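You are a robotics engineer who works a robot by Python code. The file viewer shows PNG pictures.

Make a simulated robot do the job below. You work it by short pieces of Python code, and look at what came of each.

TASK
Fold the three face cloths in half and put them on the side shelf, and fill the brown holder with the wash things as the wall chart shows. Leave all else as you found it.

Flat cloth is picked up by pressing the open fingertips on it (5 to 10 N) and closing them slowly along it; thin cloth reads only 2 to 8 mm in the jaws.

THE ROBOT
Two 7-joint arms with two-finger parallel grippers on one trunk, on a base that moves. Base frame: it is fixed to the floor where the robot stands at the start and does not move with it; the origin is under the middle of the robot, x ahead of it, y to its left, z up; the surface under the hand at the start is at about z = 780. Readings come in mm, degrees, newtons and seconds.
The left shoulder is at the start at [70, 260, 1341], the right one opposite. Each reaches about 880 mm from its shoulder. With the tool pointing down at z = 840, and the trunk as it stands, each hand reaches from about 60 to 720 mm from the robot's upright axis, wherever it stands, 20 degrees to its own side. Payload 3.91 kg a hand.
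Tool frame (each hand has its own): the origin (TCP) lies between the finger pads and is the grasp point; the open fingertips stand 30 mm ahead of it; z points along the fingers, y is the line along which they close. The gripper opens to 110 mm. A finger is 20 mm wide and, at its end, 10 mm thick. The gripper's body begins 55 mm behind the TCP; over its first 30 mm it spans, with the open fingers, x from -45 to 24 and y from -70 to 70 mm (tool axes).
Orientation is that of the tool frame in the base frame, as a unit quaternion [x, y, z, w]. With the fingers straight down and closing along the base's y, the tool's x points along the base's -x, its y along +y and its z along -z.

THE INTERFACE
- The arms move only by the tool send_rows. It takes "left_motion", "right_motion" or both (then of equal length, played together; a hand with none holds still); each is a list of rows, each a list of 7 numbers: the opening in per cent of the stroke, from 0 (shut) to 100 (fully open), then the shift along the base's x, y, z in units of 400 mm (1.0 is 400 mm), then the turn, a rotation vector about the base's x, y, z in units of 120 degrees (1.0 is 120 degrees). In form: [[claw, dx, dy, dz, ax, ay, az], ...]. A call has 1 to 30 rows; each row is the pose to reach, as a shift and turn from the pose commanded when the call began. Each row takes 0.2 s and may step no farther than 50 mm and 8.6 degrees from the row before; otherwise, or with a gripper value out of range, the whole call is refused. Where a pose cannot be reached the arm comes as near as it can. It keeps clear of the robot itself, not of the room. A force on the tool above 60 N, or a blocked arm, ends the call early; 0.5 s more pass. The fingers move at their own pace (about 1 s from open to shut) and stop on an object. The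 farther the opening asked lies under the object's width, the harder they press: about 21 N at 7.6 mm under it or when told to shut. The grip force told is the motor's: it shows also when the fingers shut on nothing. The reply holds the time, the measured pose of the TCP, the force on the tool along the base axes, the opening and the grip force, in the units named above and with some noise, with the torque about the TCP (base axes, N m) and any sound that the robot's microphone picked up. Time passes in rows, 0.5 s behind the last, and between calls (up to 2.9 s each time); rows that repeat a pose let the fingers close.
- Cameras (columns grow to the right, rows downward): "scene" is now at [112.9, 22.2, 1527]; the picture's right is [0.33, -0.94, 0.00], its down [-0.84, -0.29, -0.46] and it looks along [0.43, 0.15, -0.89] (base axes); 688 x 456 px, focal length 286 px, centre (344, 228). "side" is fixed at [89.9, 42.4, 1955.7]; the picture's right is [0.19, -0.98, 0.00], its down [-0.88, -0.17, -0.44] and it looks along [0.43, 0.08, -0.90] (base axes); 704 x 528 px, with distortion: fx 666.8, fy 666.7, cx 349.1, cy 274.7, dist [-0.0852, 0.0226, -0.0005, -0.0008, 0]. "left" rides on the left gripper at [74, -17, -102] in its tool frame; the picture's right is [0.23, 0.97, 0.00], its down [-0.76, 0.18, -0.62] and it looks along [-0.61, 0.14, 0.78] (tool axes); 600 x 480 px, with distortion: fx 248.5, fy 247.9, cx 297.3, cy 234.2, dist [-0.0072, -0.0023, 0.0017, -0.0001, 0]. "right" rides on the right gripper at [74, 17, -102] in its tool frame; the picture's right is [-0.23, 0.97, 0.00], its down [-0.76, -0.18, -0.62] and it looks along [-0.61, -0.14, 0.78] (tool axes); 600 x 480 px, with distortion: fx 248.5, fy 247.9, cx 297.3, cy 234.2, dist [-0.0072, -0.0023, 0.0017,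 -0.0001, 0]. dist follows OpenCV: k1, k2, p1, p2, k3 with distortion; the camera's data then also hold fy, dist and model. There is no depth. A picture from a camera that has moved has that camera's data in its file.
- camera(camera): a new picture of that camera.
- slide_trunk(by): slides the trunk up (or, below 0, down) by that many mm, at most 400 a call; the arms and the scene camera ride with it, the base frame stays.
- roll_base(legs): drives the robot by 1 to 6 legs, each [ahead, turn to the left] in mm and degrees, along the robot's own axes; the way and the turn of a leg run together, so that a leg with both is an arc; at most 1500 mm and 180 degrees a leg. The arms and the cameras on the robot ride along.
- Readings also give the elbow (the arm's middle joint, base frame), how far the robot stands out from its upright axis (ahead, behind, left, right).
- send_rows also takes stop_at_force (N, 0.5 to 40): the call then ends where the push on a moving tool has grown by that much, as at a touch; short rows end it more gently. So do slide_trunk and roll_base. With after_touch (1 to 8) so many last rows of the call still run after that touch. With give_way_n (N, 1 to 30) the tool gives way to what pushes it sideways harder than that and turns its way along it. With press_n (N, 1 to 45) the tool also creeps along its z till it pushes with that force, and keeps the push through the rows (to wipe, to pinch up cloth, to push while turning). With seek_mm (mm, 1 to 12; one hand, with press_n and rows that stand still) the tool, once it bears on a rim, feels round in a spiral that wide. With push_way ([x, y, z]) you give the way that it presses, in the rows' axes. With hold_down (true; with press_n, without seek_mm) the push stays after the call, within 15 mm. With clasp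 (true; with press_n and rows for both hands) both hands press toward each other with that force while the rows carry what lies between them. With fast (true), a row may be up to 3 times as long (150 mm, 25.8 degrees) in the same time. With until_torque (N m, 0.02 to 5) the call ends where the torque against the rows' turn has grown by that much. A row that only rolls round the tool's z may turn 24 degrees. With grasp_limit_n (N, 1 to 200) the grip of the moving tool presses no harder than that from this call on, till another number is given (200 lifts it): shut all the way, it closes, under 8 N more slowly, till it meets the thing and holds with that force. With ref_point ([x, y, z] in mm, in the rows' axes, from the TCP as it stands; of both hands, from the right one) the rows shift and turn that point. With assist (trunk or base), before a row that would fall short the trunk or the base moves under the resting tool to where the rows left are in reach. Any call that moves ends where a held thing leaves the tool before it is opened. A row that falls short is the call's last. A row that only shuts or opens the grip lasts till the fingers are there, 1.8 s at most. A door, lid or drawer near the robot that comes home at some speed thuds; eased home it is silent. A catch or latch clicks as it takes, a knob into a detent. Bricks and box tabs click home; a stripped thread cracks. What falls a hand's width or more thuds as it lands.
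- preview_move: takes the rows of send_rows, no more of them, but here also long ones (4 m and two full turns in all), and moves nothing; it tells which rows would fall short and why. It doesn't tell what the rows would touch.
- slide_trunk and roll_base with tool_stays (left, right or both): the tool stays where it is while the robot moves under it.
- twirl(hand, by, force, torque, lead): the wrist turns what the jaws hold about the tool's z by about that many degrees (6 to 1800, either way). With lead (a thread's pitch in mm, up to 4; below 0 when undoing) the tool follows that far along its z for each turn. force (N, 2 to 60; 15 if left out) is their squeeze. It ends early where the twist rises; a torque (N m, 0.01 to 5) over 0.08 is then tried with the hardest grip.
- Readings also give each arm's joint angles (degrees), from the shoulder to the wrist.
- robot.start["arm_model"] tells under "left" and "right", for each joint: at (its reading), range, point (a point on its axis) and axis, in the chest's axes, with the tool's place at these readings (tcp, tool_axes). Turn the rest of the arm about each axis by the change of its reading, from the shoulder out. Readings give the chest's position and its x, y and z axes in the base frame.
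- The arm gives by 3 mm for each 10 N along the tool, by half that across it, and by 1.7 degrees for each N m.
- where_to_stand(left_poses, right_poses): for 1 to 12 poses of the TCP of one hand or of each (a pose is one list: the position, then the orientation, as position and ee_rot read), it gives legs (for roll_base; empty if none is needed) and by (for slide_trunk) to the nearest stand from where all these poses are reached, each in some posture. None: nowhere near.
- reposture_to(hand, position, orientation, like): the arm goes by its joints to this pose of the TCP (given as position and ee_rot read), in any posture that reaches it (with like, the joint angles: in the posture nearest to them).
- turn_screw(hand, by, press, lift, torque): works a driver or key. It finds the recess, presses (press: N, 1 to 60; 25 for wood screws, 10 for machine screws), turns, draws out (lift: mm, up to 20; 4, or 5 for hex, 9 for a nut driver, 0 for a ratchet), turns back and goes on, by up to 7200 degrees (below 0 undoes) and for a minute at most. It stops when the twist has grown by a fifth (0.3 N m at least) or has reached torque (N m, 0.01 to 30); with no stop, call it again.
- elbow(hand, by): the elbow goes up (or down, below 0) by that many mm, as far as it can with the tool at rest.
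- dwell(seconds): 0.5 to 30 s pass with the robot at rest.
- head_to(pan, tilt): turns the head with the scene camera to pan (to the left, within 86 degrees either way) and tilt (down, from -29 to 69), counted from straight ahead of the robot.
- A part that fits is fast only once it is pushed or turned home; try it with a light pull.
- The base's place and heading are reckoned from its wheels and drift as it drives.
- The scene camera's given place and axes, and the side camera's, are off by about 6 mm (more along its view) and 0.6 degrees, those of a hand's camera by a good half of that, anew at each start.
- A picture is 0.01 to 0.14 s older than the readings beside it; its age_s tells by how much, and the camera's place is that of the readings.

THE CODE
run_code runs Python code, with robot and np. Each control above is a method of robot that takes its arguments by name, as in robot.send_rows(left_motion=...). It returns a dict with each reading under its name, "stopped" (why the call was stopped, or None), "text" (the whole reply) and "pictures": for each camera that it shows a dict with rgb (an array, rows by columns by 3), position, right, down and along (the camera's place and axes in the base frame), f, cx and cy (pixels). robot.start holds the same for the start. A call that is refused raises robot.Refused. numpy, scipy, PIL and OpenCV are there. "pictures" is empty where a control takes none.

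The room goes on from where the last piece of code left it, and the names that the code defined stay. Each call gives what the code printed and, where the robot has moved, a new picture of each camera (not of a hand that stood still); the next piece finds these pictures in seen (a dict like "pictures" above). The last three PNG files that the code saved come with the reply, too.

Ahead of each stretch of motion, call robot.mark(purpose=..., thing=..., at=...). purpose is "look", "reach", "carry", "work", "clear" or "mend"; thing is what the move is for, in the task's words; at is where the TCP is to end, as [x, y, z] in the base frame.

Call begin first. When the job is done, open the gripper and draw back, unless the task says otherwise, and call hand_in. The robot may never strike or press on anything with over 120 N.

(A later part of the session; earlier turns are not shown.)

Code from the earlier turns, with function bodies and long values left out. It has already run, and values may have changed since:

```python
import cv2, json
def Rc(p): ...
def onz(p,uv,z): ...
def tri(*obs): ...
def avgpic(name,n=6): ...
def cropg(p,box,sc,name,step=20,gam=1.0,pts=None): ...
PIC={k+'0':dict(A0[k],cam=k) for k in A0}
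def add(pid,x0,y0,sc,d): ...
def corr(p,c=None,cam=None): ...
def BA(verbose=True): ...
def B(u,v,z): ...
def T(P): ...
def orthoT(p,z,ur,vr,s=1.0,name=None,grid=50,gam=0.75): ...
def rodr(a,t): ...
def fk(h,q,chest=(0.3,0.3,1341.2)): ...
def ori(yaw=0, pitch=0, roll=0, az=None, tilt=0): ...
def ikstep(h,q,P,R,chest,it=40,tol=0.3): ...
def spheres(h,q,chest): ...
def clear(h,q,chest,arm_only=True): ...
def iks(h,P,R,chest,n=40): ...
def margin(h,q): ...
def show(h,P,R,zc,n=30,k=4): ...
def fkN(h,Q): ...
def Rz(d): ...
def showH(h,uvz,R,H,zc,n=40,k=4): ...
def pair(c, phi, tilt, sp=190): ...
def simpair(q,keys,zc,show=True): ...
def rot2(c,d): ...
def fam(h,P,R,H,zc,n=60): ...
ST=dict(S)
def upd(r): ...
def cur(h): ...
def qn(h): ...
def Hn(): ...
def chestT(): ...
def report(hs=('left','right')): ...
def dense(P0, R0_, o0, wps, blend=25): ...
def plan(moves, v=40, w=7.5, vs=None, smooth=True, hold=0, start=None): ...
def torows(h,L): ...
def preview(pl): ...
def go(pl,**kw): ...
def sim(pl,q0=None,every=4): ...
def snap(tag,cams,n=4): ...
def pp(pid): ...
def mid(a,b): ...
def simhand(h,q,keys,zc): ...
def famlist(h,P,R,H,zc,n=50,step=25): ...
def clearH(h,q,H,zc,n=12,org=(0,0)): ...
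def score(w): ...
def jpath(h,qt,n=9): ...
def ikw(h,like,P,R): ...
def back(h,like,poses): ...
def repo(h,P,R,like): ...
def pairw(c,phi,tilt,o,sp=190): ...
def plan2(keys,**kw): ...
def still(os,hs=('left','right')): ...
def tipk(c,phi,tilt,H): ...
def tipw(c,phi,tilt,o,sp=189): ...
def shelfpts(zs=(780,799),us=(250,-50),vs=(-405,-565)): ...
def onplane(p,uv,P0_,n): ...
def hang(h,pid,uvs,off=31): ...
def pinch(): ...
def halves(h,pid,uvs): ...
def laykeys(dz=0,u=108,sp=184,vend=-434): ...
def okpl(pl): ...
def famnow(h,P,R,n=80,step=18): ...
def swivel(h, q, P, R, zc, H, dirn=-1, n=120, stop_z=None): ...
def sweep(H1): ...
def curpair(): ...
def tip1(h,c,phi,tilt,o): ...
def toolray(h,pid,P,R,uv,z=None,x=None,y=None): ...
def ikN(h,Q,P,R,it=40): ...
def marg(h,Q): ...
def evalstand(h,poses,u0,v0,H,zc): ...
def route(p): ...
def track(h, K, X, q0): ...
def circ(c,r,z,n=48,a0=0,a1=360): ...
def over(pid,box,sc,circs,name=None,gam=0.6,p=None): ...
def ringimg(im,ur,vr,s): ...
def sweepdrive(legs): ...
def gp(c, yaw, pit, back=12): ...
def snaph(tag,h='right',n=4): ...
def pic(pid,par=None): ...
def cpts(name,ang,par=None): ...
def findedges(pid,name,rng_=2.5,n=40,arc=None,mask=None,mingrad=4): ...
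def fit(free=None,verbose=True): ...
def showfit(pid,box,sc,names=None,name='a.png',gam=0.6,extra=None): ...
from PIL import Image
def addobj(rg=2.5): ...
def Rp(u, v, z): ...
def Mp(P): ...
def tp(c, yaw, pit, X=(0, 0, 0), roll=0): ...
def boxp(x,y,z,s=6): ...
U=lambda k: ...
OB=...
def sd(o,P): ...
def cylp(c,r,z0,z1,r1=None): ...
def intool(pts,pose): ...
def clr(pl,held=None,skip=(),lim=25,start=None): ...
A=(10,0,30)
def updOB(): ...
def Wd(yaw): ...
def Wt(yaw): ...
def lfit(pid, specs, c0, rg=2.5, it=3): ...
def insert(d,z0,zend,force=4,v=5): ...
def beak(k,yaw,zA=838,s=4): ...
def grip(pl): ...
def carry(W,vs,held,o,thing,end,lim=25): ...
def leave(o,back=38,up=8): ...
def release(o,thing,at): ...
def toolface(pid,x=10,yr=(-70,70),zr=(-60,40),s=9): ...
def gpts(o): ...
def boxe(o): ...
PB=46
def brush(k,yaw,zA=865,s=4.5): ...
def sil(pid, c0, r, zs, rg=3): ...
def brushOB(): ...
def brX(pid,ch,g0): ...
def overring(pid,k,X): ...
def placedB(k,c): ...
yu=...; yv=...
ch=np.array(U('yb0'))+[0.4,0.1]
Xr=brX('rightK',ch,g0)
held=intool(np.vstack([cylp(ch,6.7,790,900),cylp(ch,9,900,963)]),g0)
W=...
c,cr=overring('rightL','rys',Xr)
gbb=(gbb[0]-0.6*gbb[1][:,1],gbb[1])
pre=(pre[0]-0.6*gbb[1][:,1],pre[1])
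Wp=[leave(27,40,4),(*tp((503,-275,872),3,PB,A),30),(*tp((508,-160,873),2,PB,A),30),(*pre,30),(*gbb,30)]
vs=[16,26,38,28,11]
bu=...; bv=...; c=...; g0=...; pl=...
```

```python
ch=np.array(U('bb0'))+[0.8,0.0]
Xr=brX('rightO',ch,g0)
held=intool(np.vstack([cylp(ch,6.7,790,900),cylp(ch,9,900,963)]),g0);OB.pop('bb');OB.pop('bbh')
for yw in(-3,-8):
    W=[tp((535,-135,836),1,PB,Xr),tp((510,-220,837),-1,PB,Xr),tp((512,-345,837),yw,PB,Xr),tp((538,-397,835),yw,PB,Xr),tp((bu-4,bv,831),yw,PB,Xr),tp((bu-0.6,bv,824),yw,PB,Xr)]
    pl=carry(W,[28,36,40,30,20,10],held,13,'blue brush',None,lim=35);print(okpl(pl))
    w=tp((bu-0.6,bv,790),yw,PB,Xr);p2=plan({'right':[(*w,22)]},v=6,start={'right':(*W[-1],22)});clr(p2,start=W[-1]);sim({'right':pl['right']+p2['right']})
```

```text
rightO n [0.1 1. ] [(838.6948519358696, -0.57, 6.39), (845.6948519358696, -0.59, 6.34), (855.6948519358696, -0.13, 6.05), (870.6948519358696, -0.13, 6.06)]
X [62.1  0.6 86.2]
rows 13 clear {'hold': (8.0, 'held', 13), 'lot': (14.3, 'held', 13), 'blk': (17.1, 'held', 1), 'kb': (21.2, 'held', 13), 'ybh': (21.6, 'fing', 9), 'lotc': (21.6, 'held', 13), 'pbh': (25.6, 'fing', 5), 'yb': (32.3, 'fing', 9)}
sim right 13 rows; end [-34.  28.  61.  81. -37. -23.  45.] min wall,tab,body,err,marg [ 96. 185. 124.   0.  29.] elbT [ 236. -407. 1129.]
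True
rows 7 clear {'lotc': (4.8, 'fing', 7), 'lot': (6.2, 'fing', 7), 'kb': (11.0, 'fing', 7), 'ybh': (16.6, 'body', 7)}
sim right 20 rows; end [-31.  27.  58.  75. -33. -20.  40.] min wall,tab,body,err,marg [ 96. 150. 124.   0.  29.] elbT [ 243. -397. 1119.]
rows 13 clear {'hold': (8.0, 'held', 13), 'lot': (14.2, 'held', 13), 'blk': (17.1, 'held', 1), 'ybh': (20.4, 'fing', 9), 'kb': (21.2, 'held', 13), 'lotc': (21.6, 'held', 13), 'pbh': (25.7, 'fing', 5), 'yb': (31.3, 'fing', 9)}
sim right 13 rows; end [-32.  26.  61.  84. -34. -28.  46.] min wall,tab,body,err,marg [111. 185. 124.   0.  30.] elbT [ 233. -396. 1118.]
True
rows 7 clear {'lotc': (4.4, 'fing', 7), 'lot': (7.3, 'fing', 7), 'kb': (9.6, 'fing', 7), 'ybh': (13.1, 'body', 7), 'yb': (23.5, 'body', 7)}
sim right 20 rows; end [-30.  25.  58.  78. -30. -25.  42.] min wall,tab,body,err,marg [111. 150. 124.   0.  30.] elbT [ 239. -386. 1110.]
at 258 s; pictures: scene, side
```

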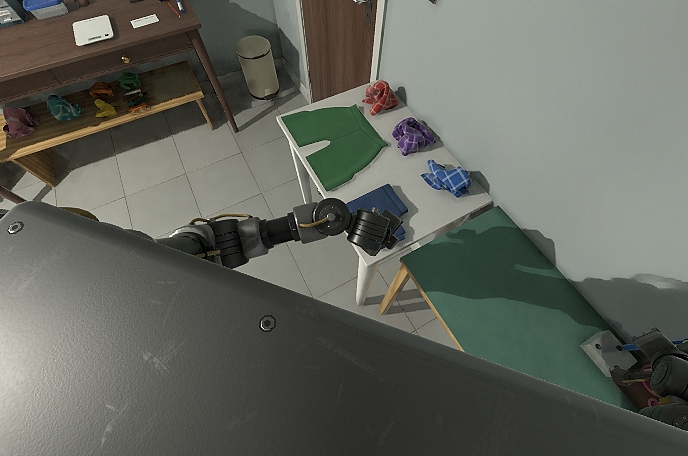

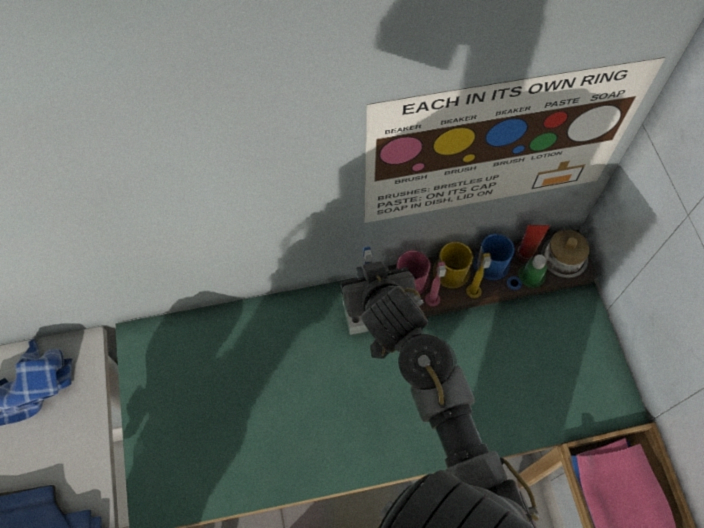

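```python
yw=-5;Xr[1]+=0.3
W=[tp((535,-135,836),1,PB,Xr),tp((510,-220,837),-1,PB,Xr),tp((512,-345,837),yw,PB,Xr),tp((538,-397,835),yw,PB,Xr),tp((bu-4,bv,831),yw,PB,Xr),tp((bu-0.4,bv,824),yw,PB,Xr)]
pl=carry(W,[28,36,40,30,20,10],held,13,'blue brush',None,lim=25)
if okpl(pl): go(pl)
report(('right',));snaph('P')
c,cr=overring('rightP','rbs',Xr)
```

```text
rows 13 clear {'hold': (8.0, 'held', 13), 'lot': (14.0, 'held', 13), 'blk': (17.1, 'held', 1), 'ybh': (21.1, 'fing', 9), 'kb': (21.2, 'held', 13), 'lotc': (21.3, 'held', 13)}
sim right 13 rows; end [-33.  27.  61.  82. -36. -25.  46.] min wall,tab,body,err,marg [102. 185. 124.   0.  30.] elbT [ 235. -403. 1125.]
{"right joints allow a turn about the tool's z of": [350.0, -270.0]}
stopped None base [-130.7, 20.8, 64.6] chest [-132.4, 20.8, 1405.5] out [510.0, 280.0, 400.0, 820.0]
right T [ 545.4 -402.6  928.2] z [ 0.711 -0.066 -0.7  ] x [-0.697  0.061 -0.714] open 12.0 gf 10.5 F [-0.1  0.5 -0.9] 
    q [-33.  27.  60.  82. -36. -26.  46.] elbT [ 123. -332. 1125.]
end [ 565.1 -403.8  823.5] ring [ 566.1 -403.6]
rightP centre [ 565.5 -403.2] n 60 med 0.3
rightP n [0.2 1. ] [(833.4752748558593, 0.34, 6.73), (841.4752748558593, 0.36, 6.84), (851.4752748558593, 0.48, 6.83), (868.4752748558593, 0.4, 6.74)]
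at 261 s; pictures: scene, right, side, a.png
```

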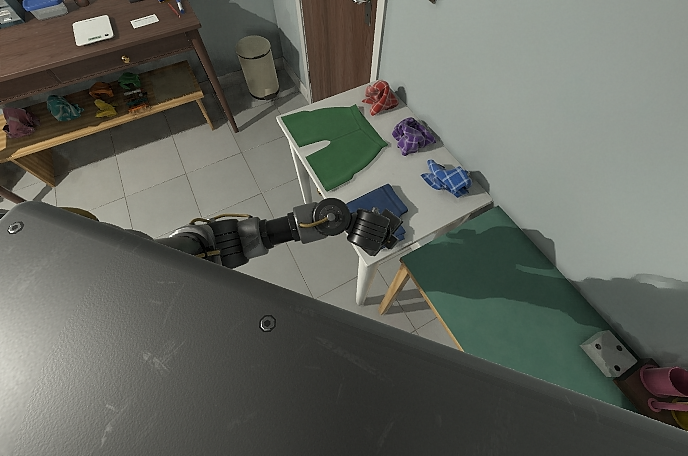

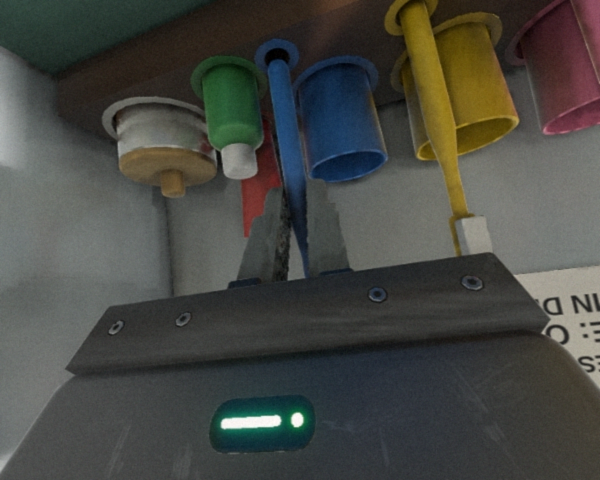

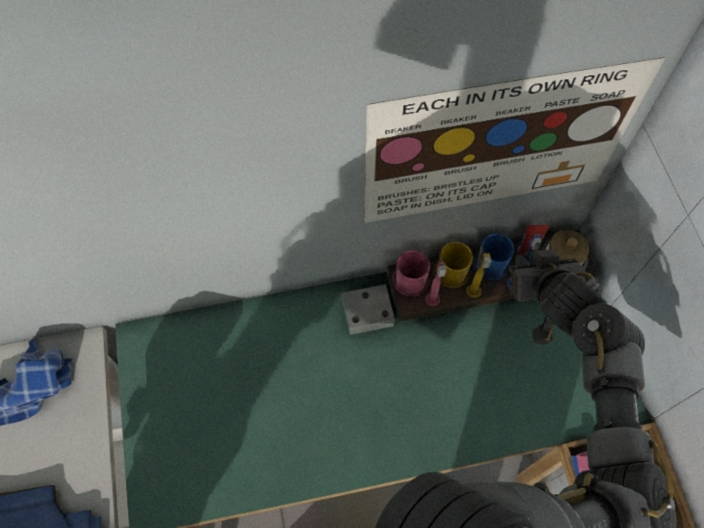

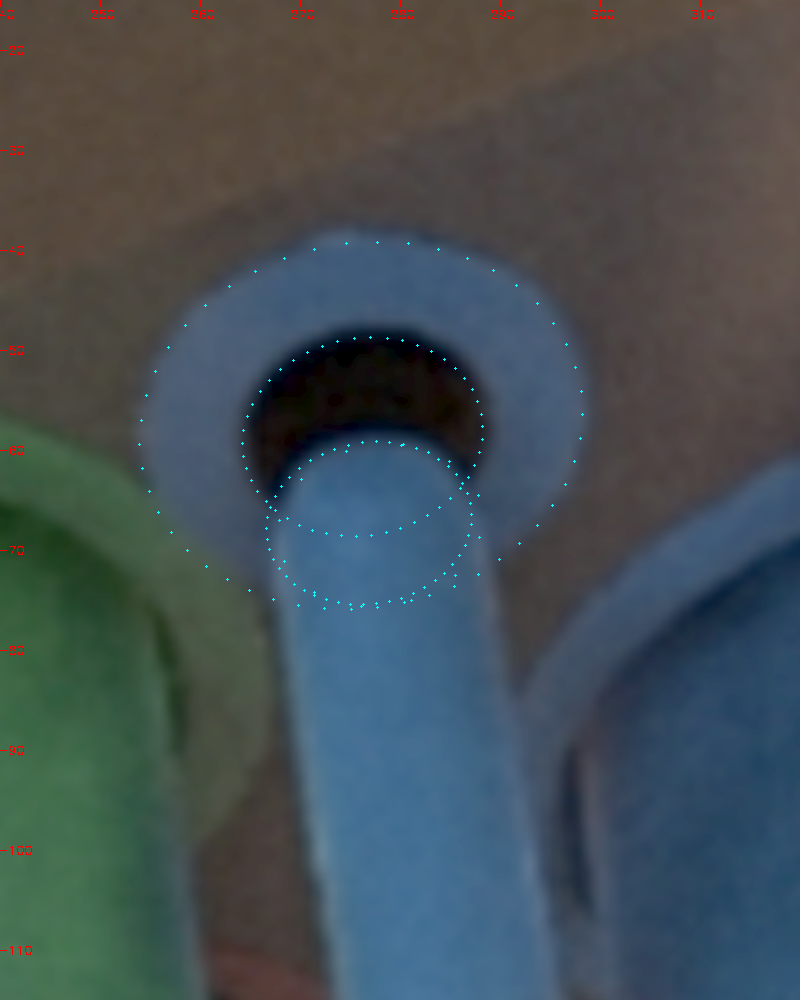

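```python
insert(cr-c[:2]-np.array([-0.3,0.35]),c[2],784,force=3)
snaph('Q')
```

```text
{"right joints allow a turn about the tool's z of": [330.0, -290.0], 'stopped in row 9 (right hand)': "the force on the tool changed by as much as was asked; the commanded pose now lies on the row's line, as far along as the tool got"}
STOPPED stopped in row 9 (right hand): the force on the tool changed by as much as was asked; the commanded pose now lies on the row's line, as far along as the tool got
stopped stopped in row 9 (right hand): the force on the tool changed by as much as was asked; the commanded pose now lies on the row's line, as far along as the tool got base [-130.7, 20.8, 64.6] chest [-132.6, 20.7, 1405.5] out [510.0, 280.0, 400.0, 820.0]
right T [ 546.7 -402.3  894.4] z [ 0.713 -0.067 -0.698] x [-0.695  0.06  -0.716] open 12.0 gf 11.1 F [-0.   0.8 -0.4] 
    q [-30.  27.  58.  76. -32. -22.  41.] elbT [ 131. -321. 1116.]
bottom z 789.7
at 263 s; pictures: scene, right, side
```

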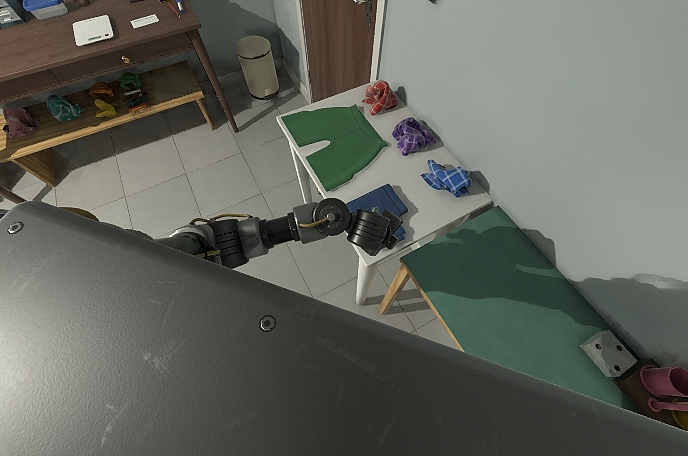

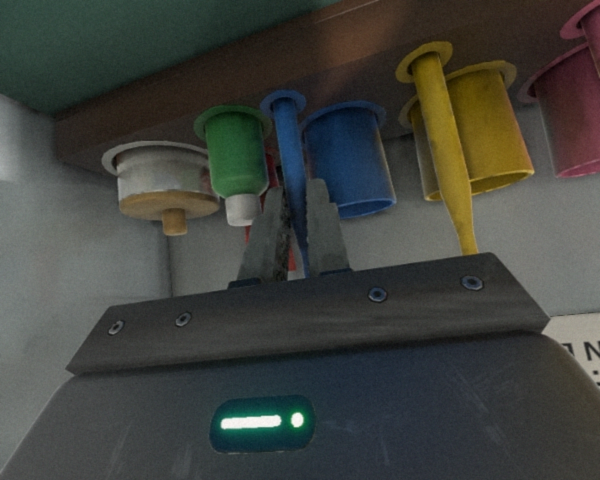

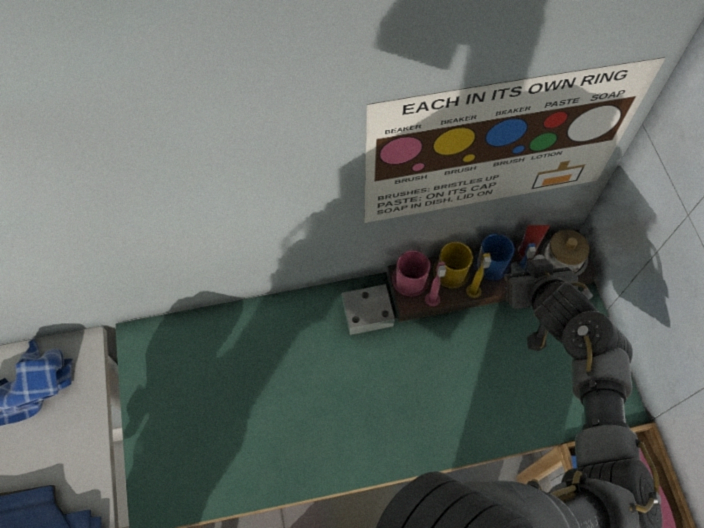

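```python
placedB('bb',cr)
Wp=[leave(22,45,5),(*tp((455,-350,925),-4,44),60),(*tp((425,-200,965),-4,40),90)]
vs=[15,30,38]
pl=plan({'right':Wp},vs=vs,start={'right':(*cur('right'),22)});clr(pl,lim=30);sim(pl)
if okpl(pl) and release(22,'blue brush',Wp[-1][0]):
    pl=plan({'right':Wp},vs=vs);go(pl)
report();snaph('R');snap('R',['side','scene'])
cropg(PIC['sideR'],(330,130,704,340),4.2,'a.png',gam=0.75)
cropg(PIC['rightR'],(60,0,420,260),4,'b.png',gam=0.65)
cropg(PIC['sideR'],(520,400,704,528),6,'c.png',gam=0.75);
```

```text
rows 11 clear {'bb': (2.7, 'fing', 1), 'lotc': (4.9, 'fing', 1), 'lot': (7.3, 'fing', 1), 'bbh': (9.9, 'body', 1), 'kb': (11.1, 'fing', 1), 'ybh': (14.6, 'body', 1), 'yb': (26.0, 'body', 1)}
sim right 11 rows; end [-35.   7.  50. 126. -40. -57.  58.] min wall,tab,body,err,marg [109. 152. 110.   0.  18.] elbT [ 128. -331. 1088.]
open 22.0
{"right joints allow a turn about the tool's z of": [120.0, -240.0]}
stopped None base [-130.8, 20.8, 64.6] chest [-132.6, 20.5, 1405.5] out [510.0, 280.0, 400.0, 620.0]
left T [220.3 396.5 905.6] z [ 0.477  0.149 -0.866] x [-0.291  0.957  0.004] open 39.8 gf 0.2 F [ 0.1 -0.6  0.6] 
    q [ 25.  14. -58.  97. -35. -70. -19.] elbT [-151.  476. 1074.]
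right T [ 424.7 -199.   965.3] z [ 0.643 -0.039 -0.765] x [-0.763  0.054 -0.644] open 90.3 gf 0.1 F [ 0.   0.5 -1. ] 
    q [-35.   8.  50. 126. -40. -57.  59.] elbT [  15. -263. 1090.]
at 266 s; pictures: scene, right, side, a.png, b.png, c.png
```

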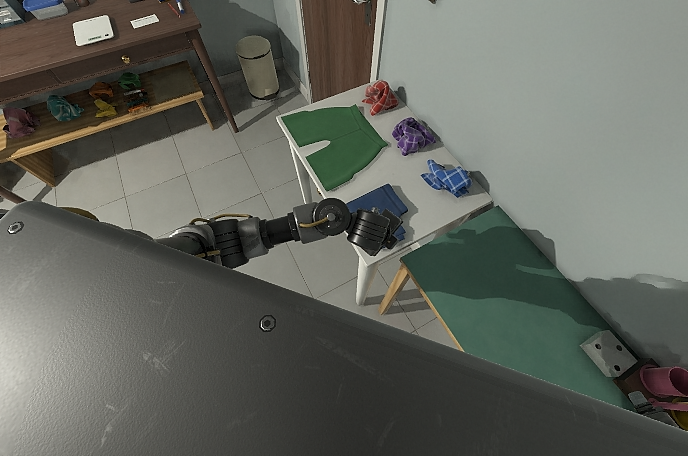

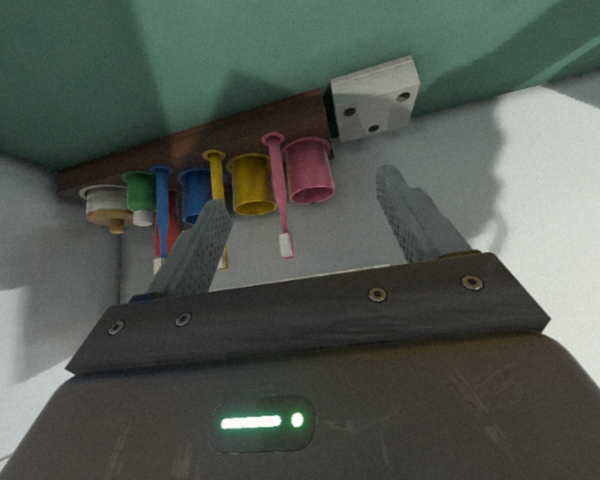

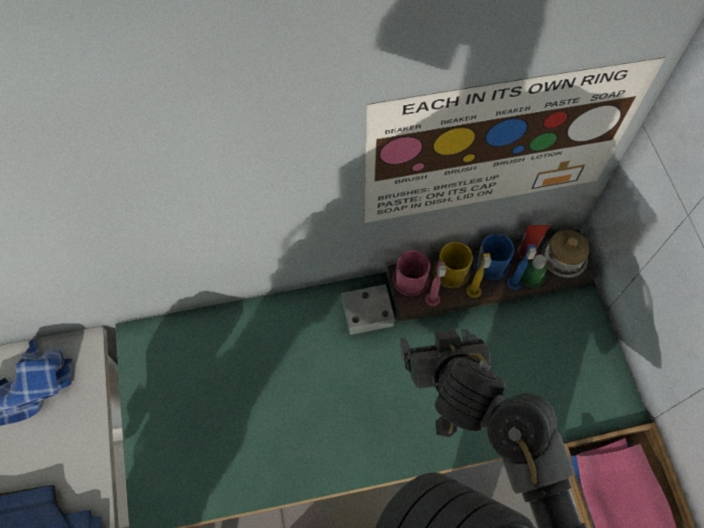

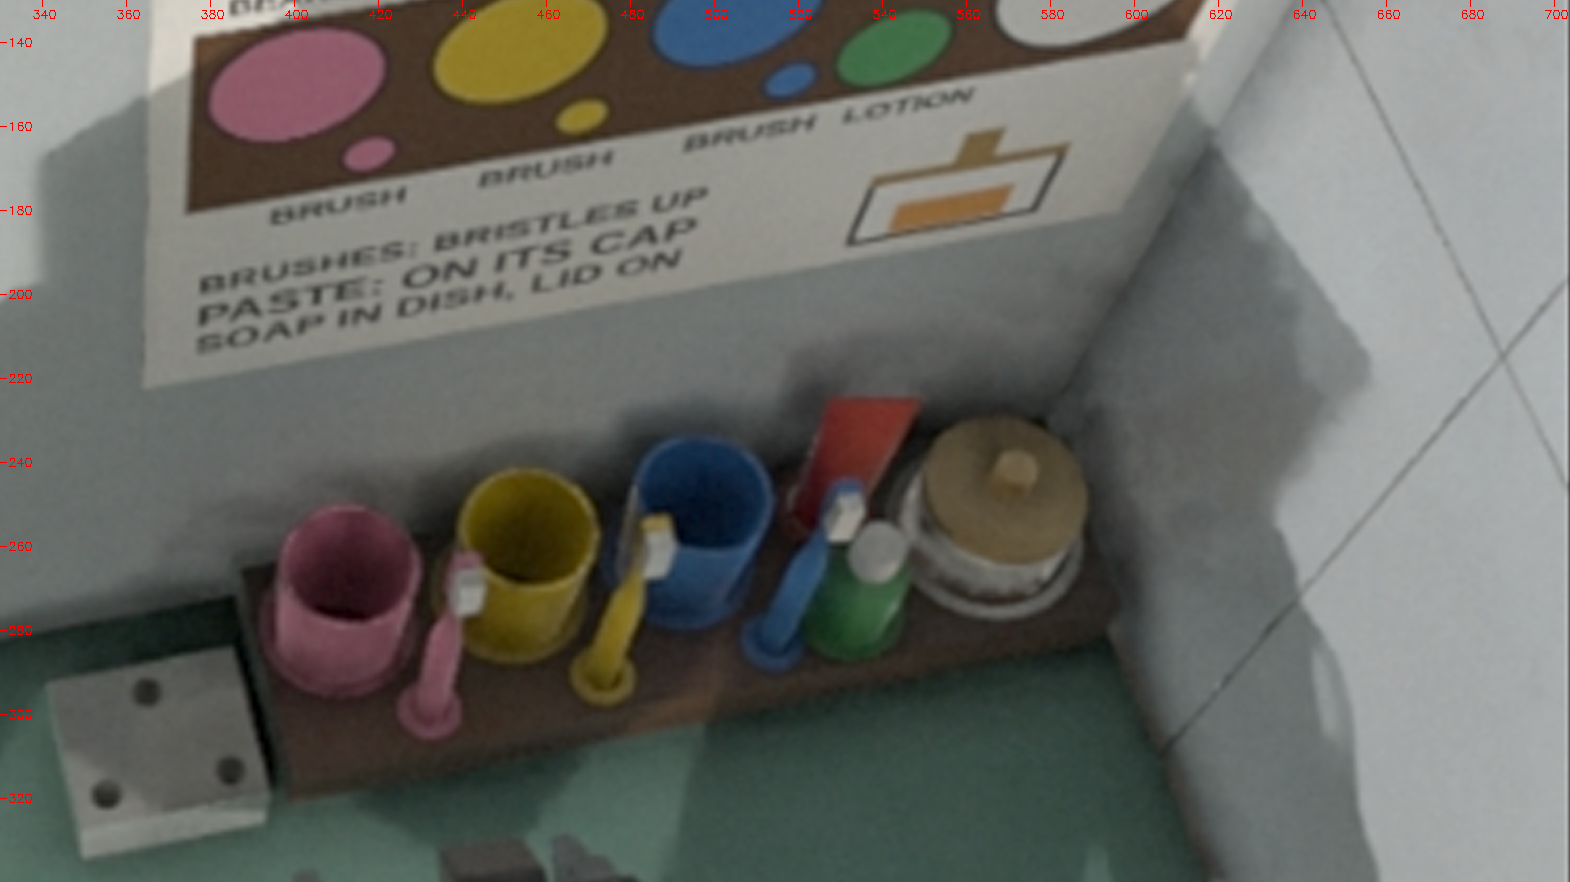

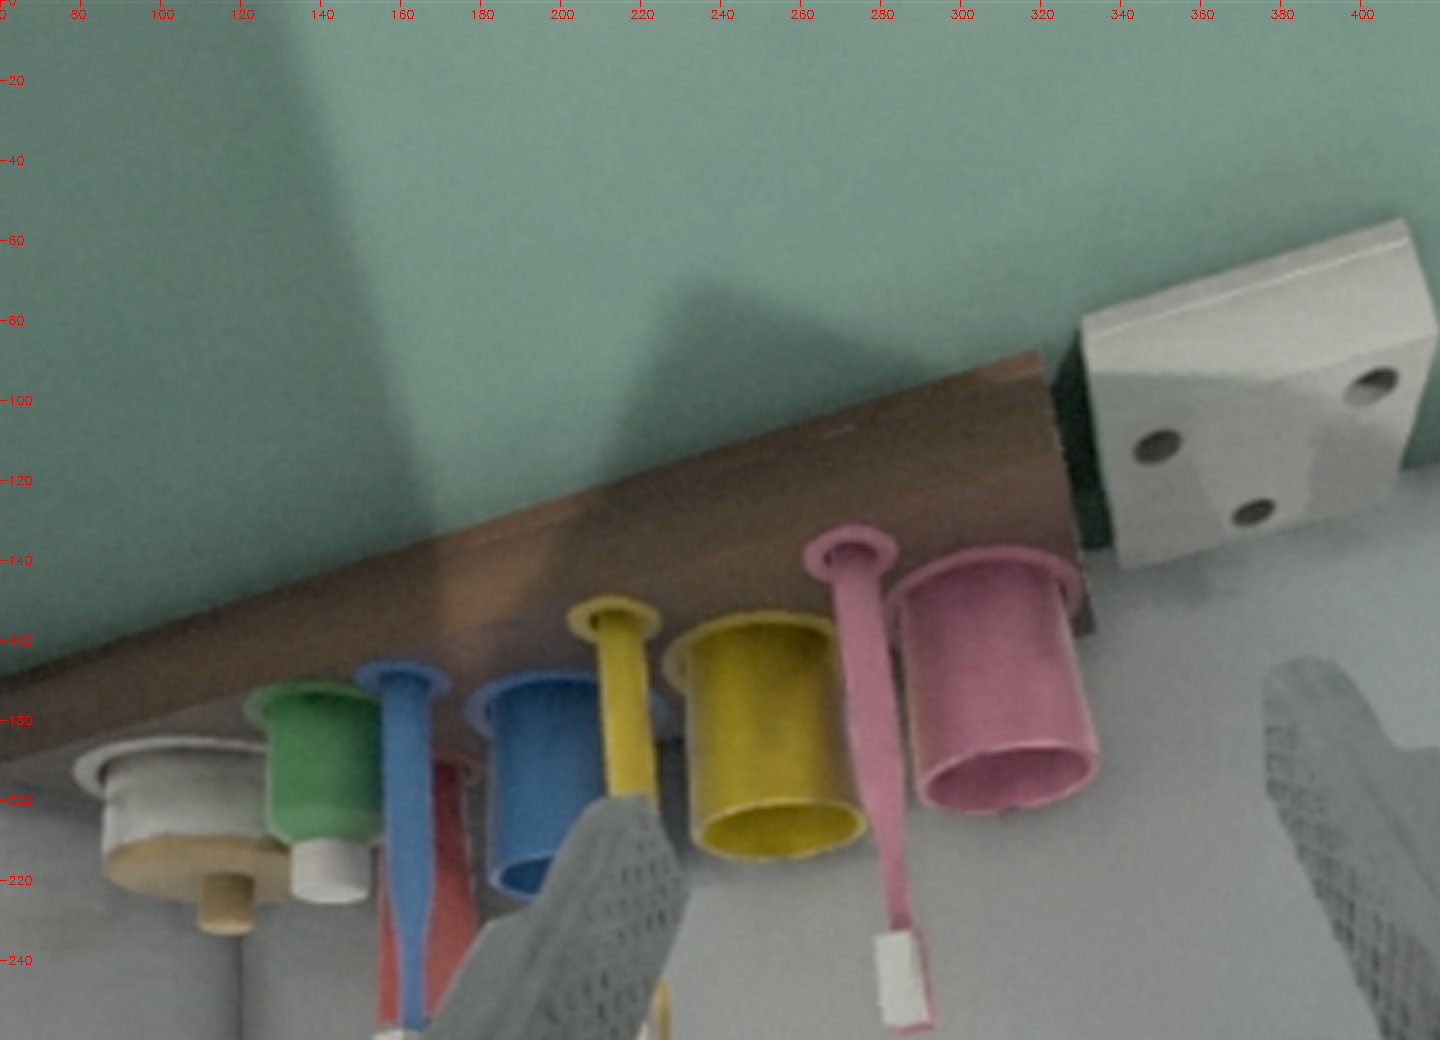

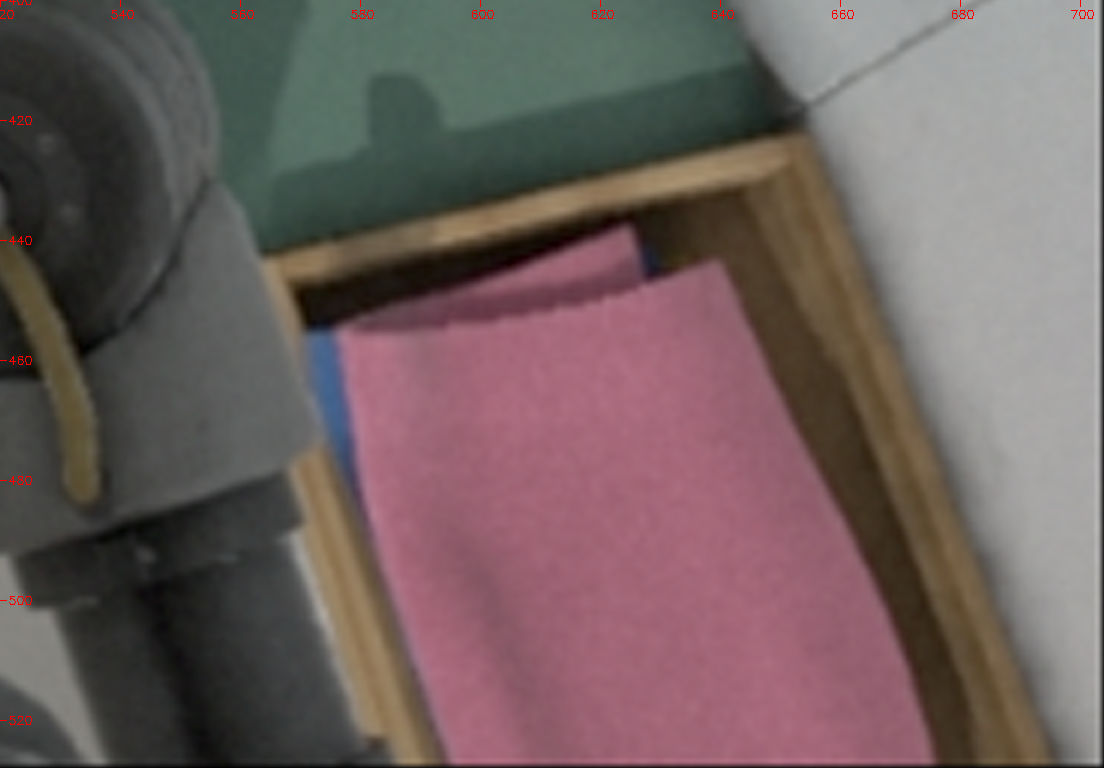

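```python
ims=[]
for k in('scene8','right8','left8','scenet'):
    im=PIC[k]['rgb'].astype(np.uint8);o=np.zeros((480,690,3),np.uint8);o[:im.shape[0],:im.shape[1]]=(255*(im/255.)**0.75);cv2.putText(o,k,(10,25),0,0.8,(255,255,0),2);ims.append(o)
Image.fromarray(np.vstack([np.hstack(ims[:2]),np.hstack(ims[2:])])).save('a.png')
Image.fromarray(np.hstack([PIC['side0']['rgb'].astype(np.uint8),PIC['sideR']['rgb'].astype(np.uint8)])).save('b.png')
q=pic('sideb')
for nm,uv,z in(('upper',(640,443.5),835),('lower',(625,437.5),830),('fold',(576,454),835)):
    print(nm,T(onz(q,uv,z)).round())
```

```text
upper [ 225. -516.  835.]
lower [ 241. -497.  830.]
fold [ 233. -403.  835.]
at 266 s; pictures: a.png, b.png
```

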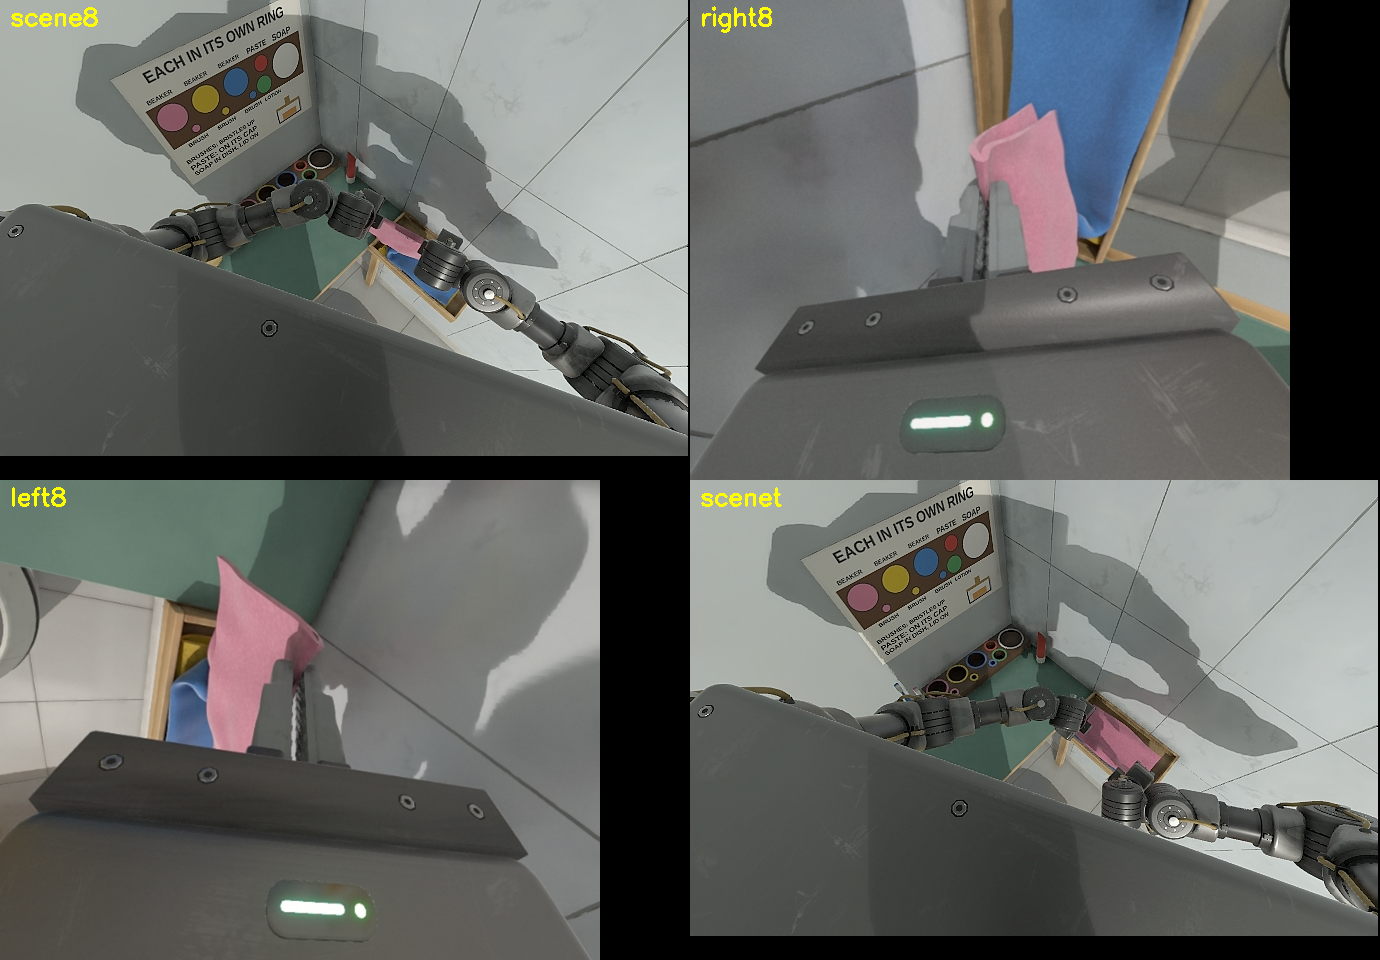

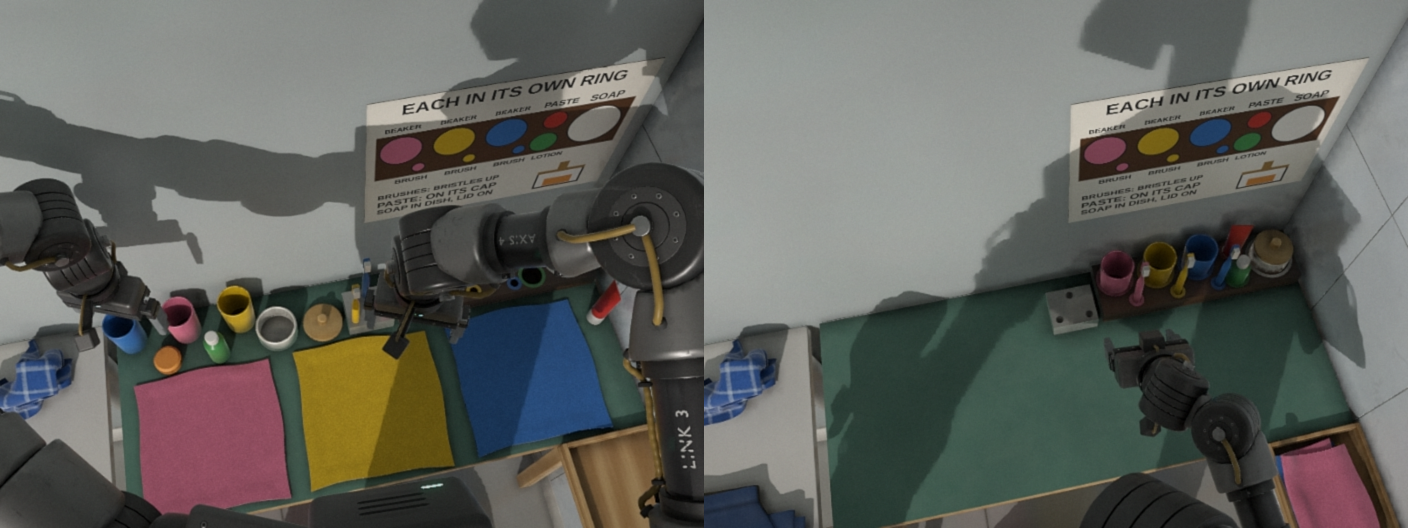

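Request:
hand_in()

```text
Handed in.
```

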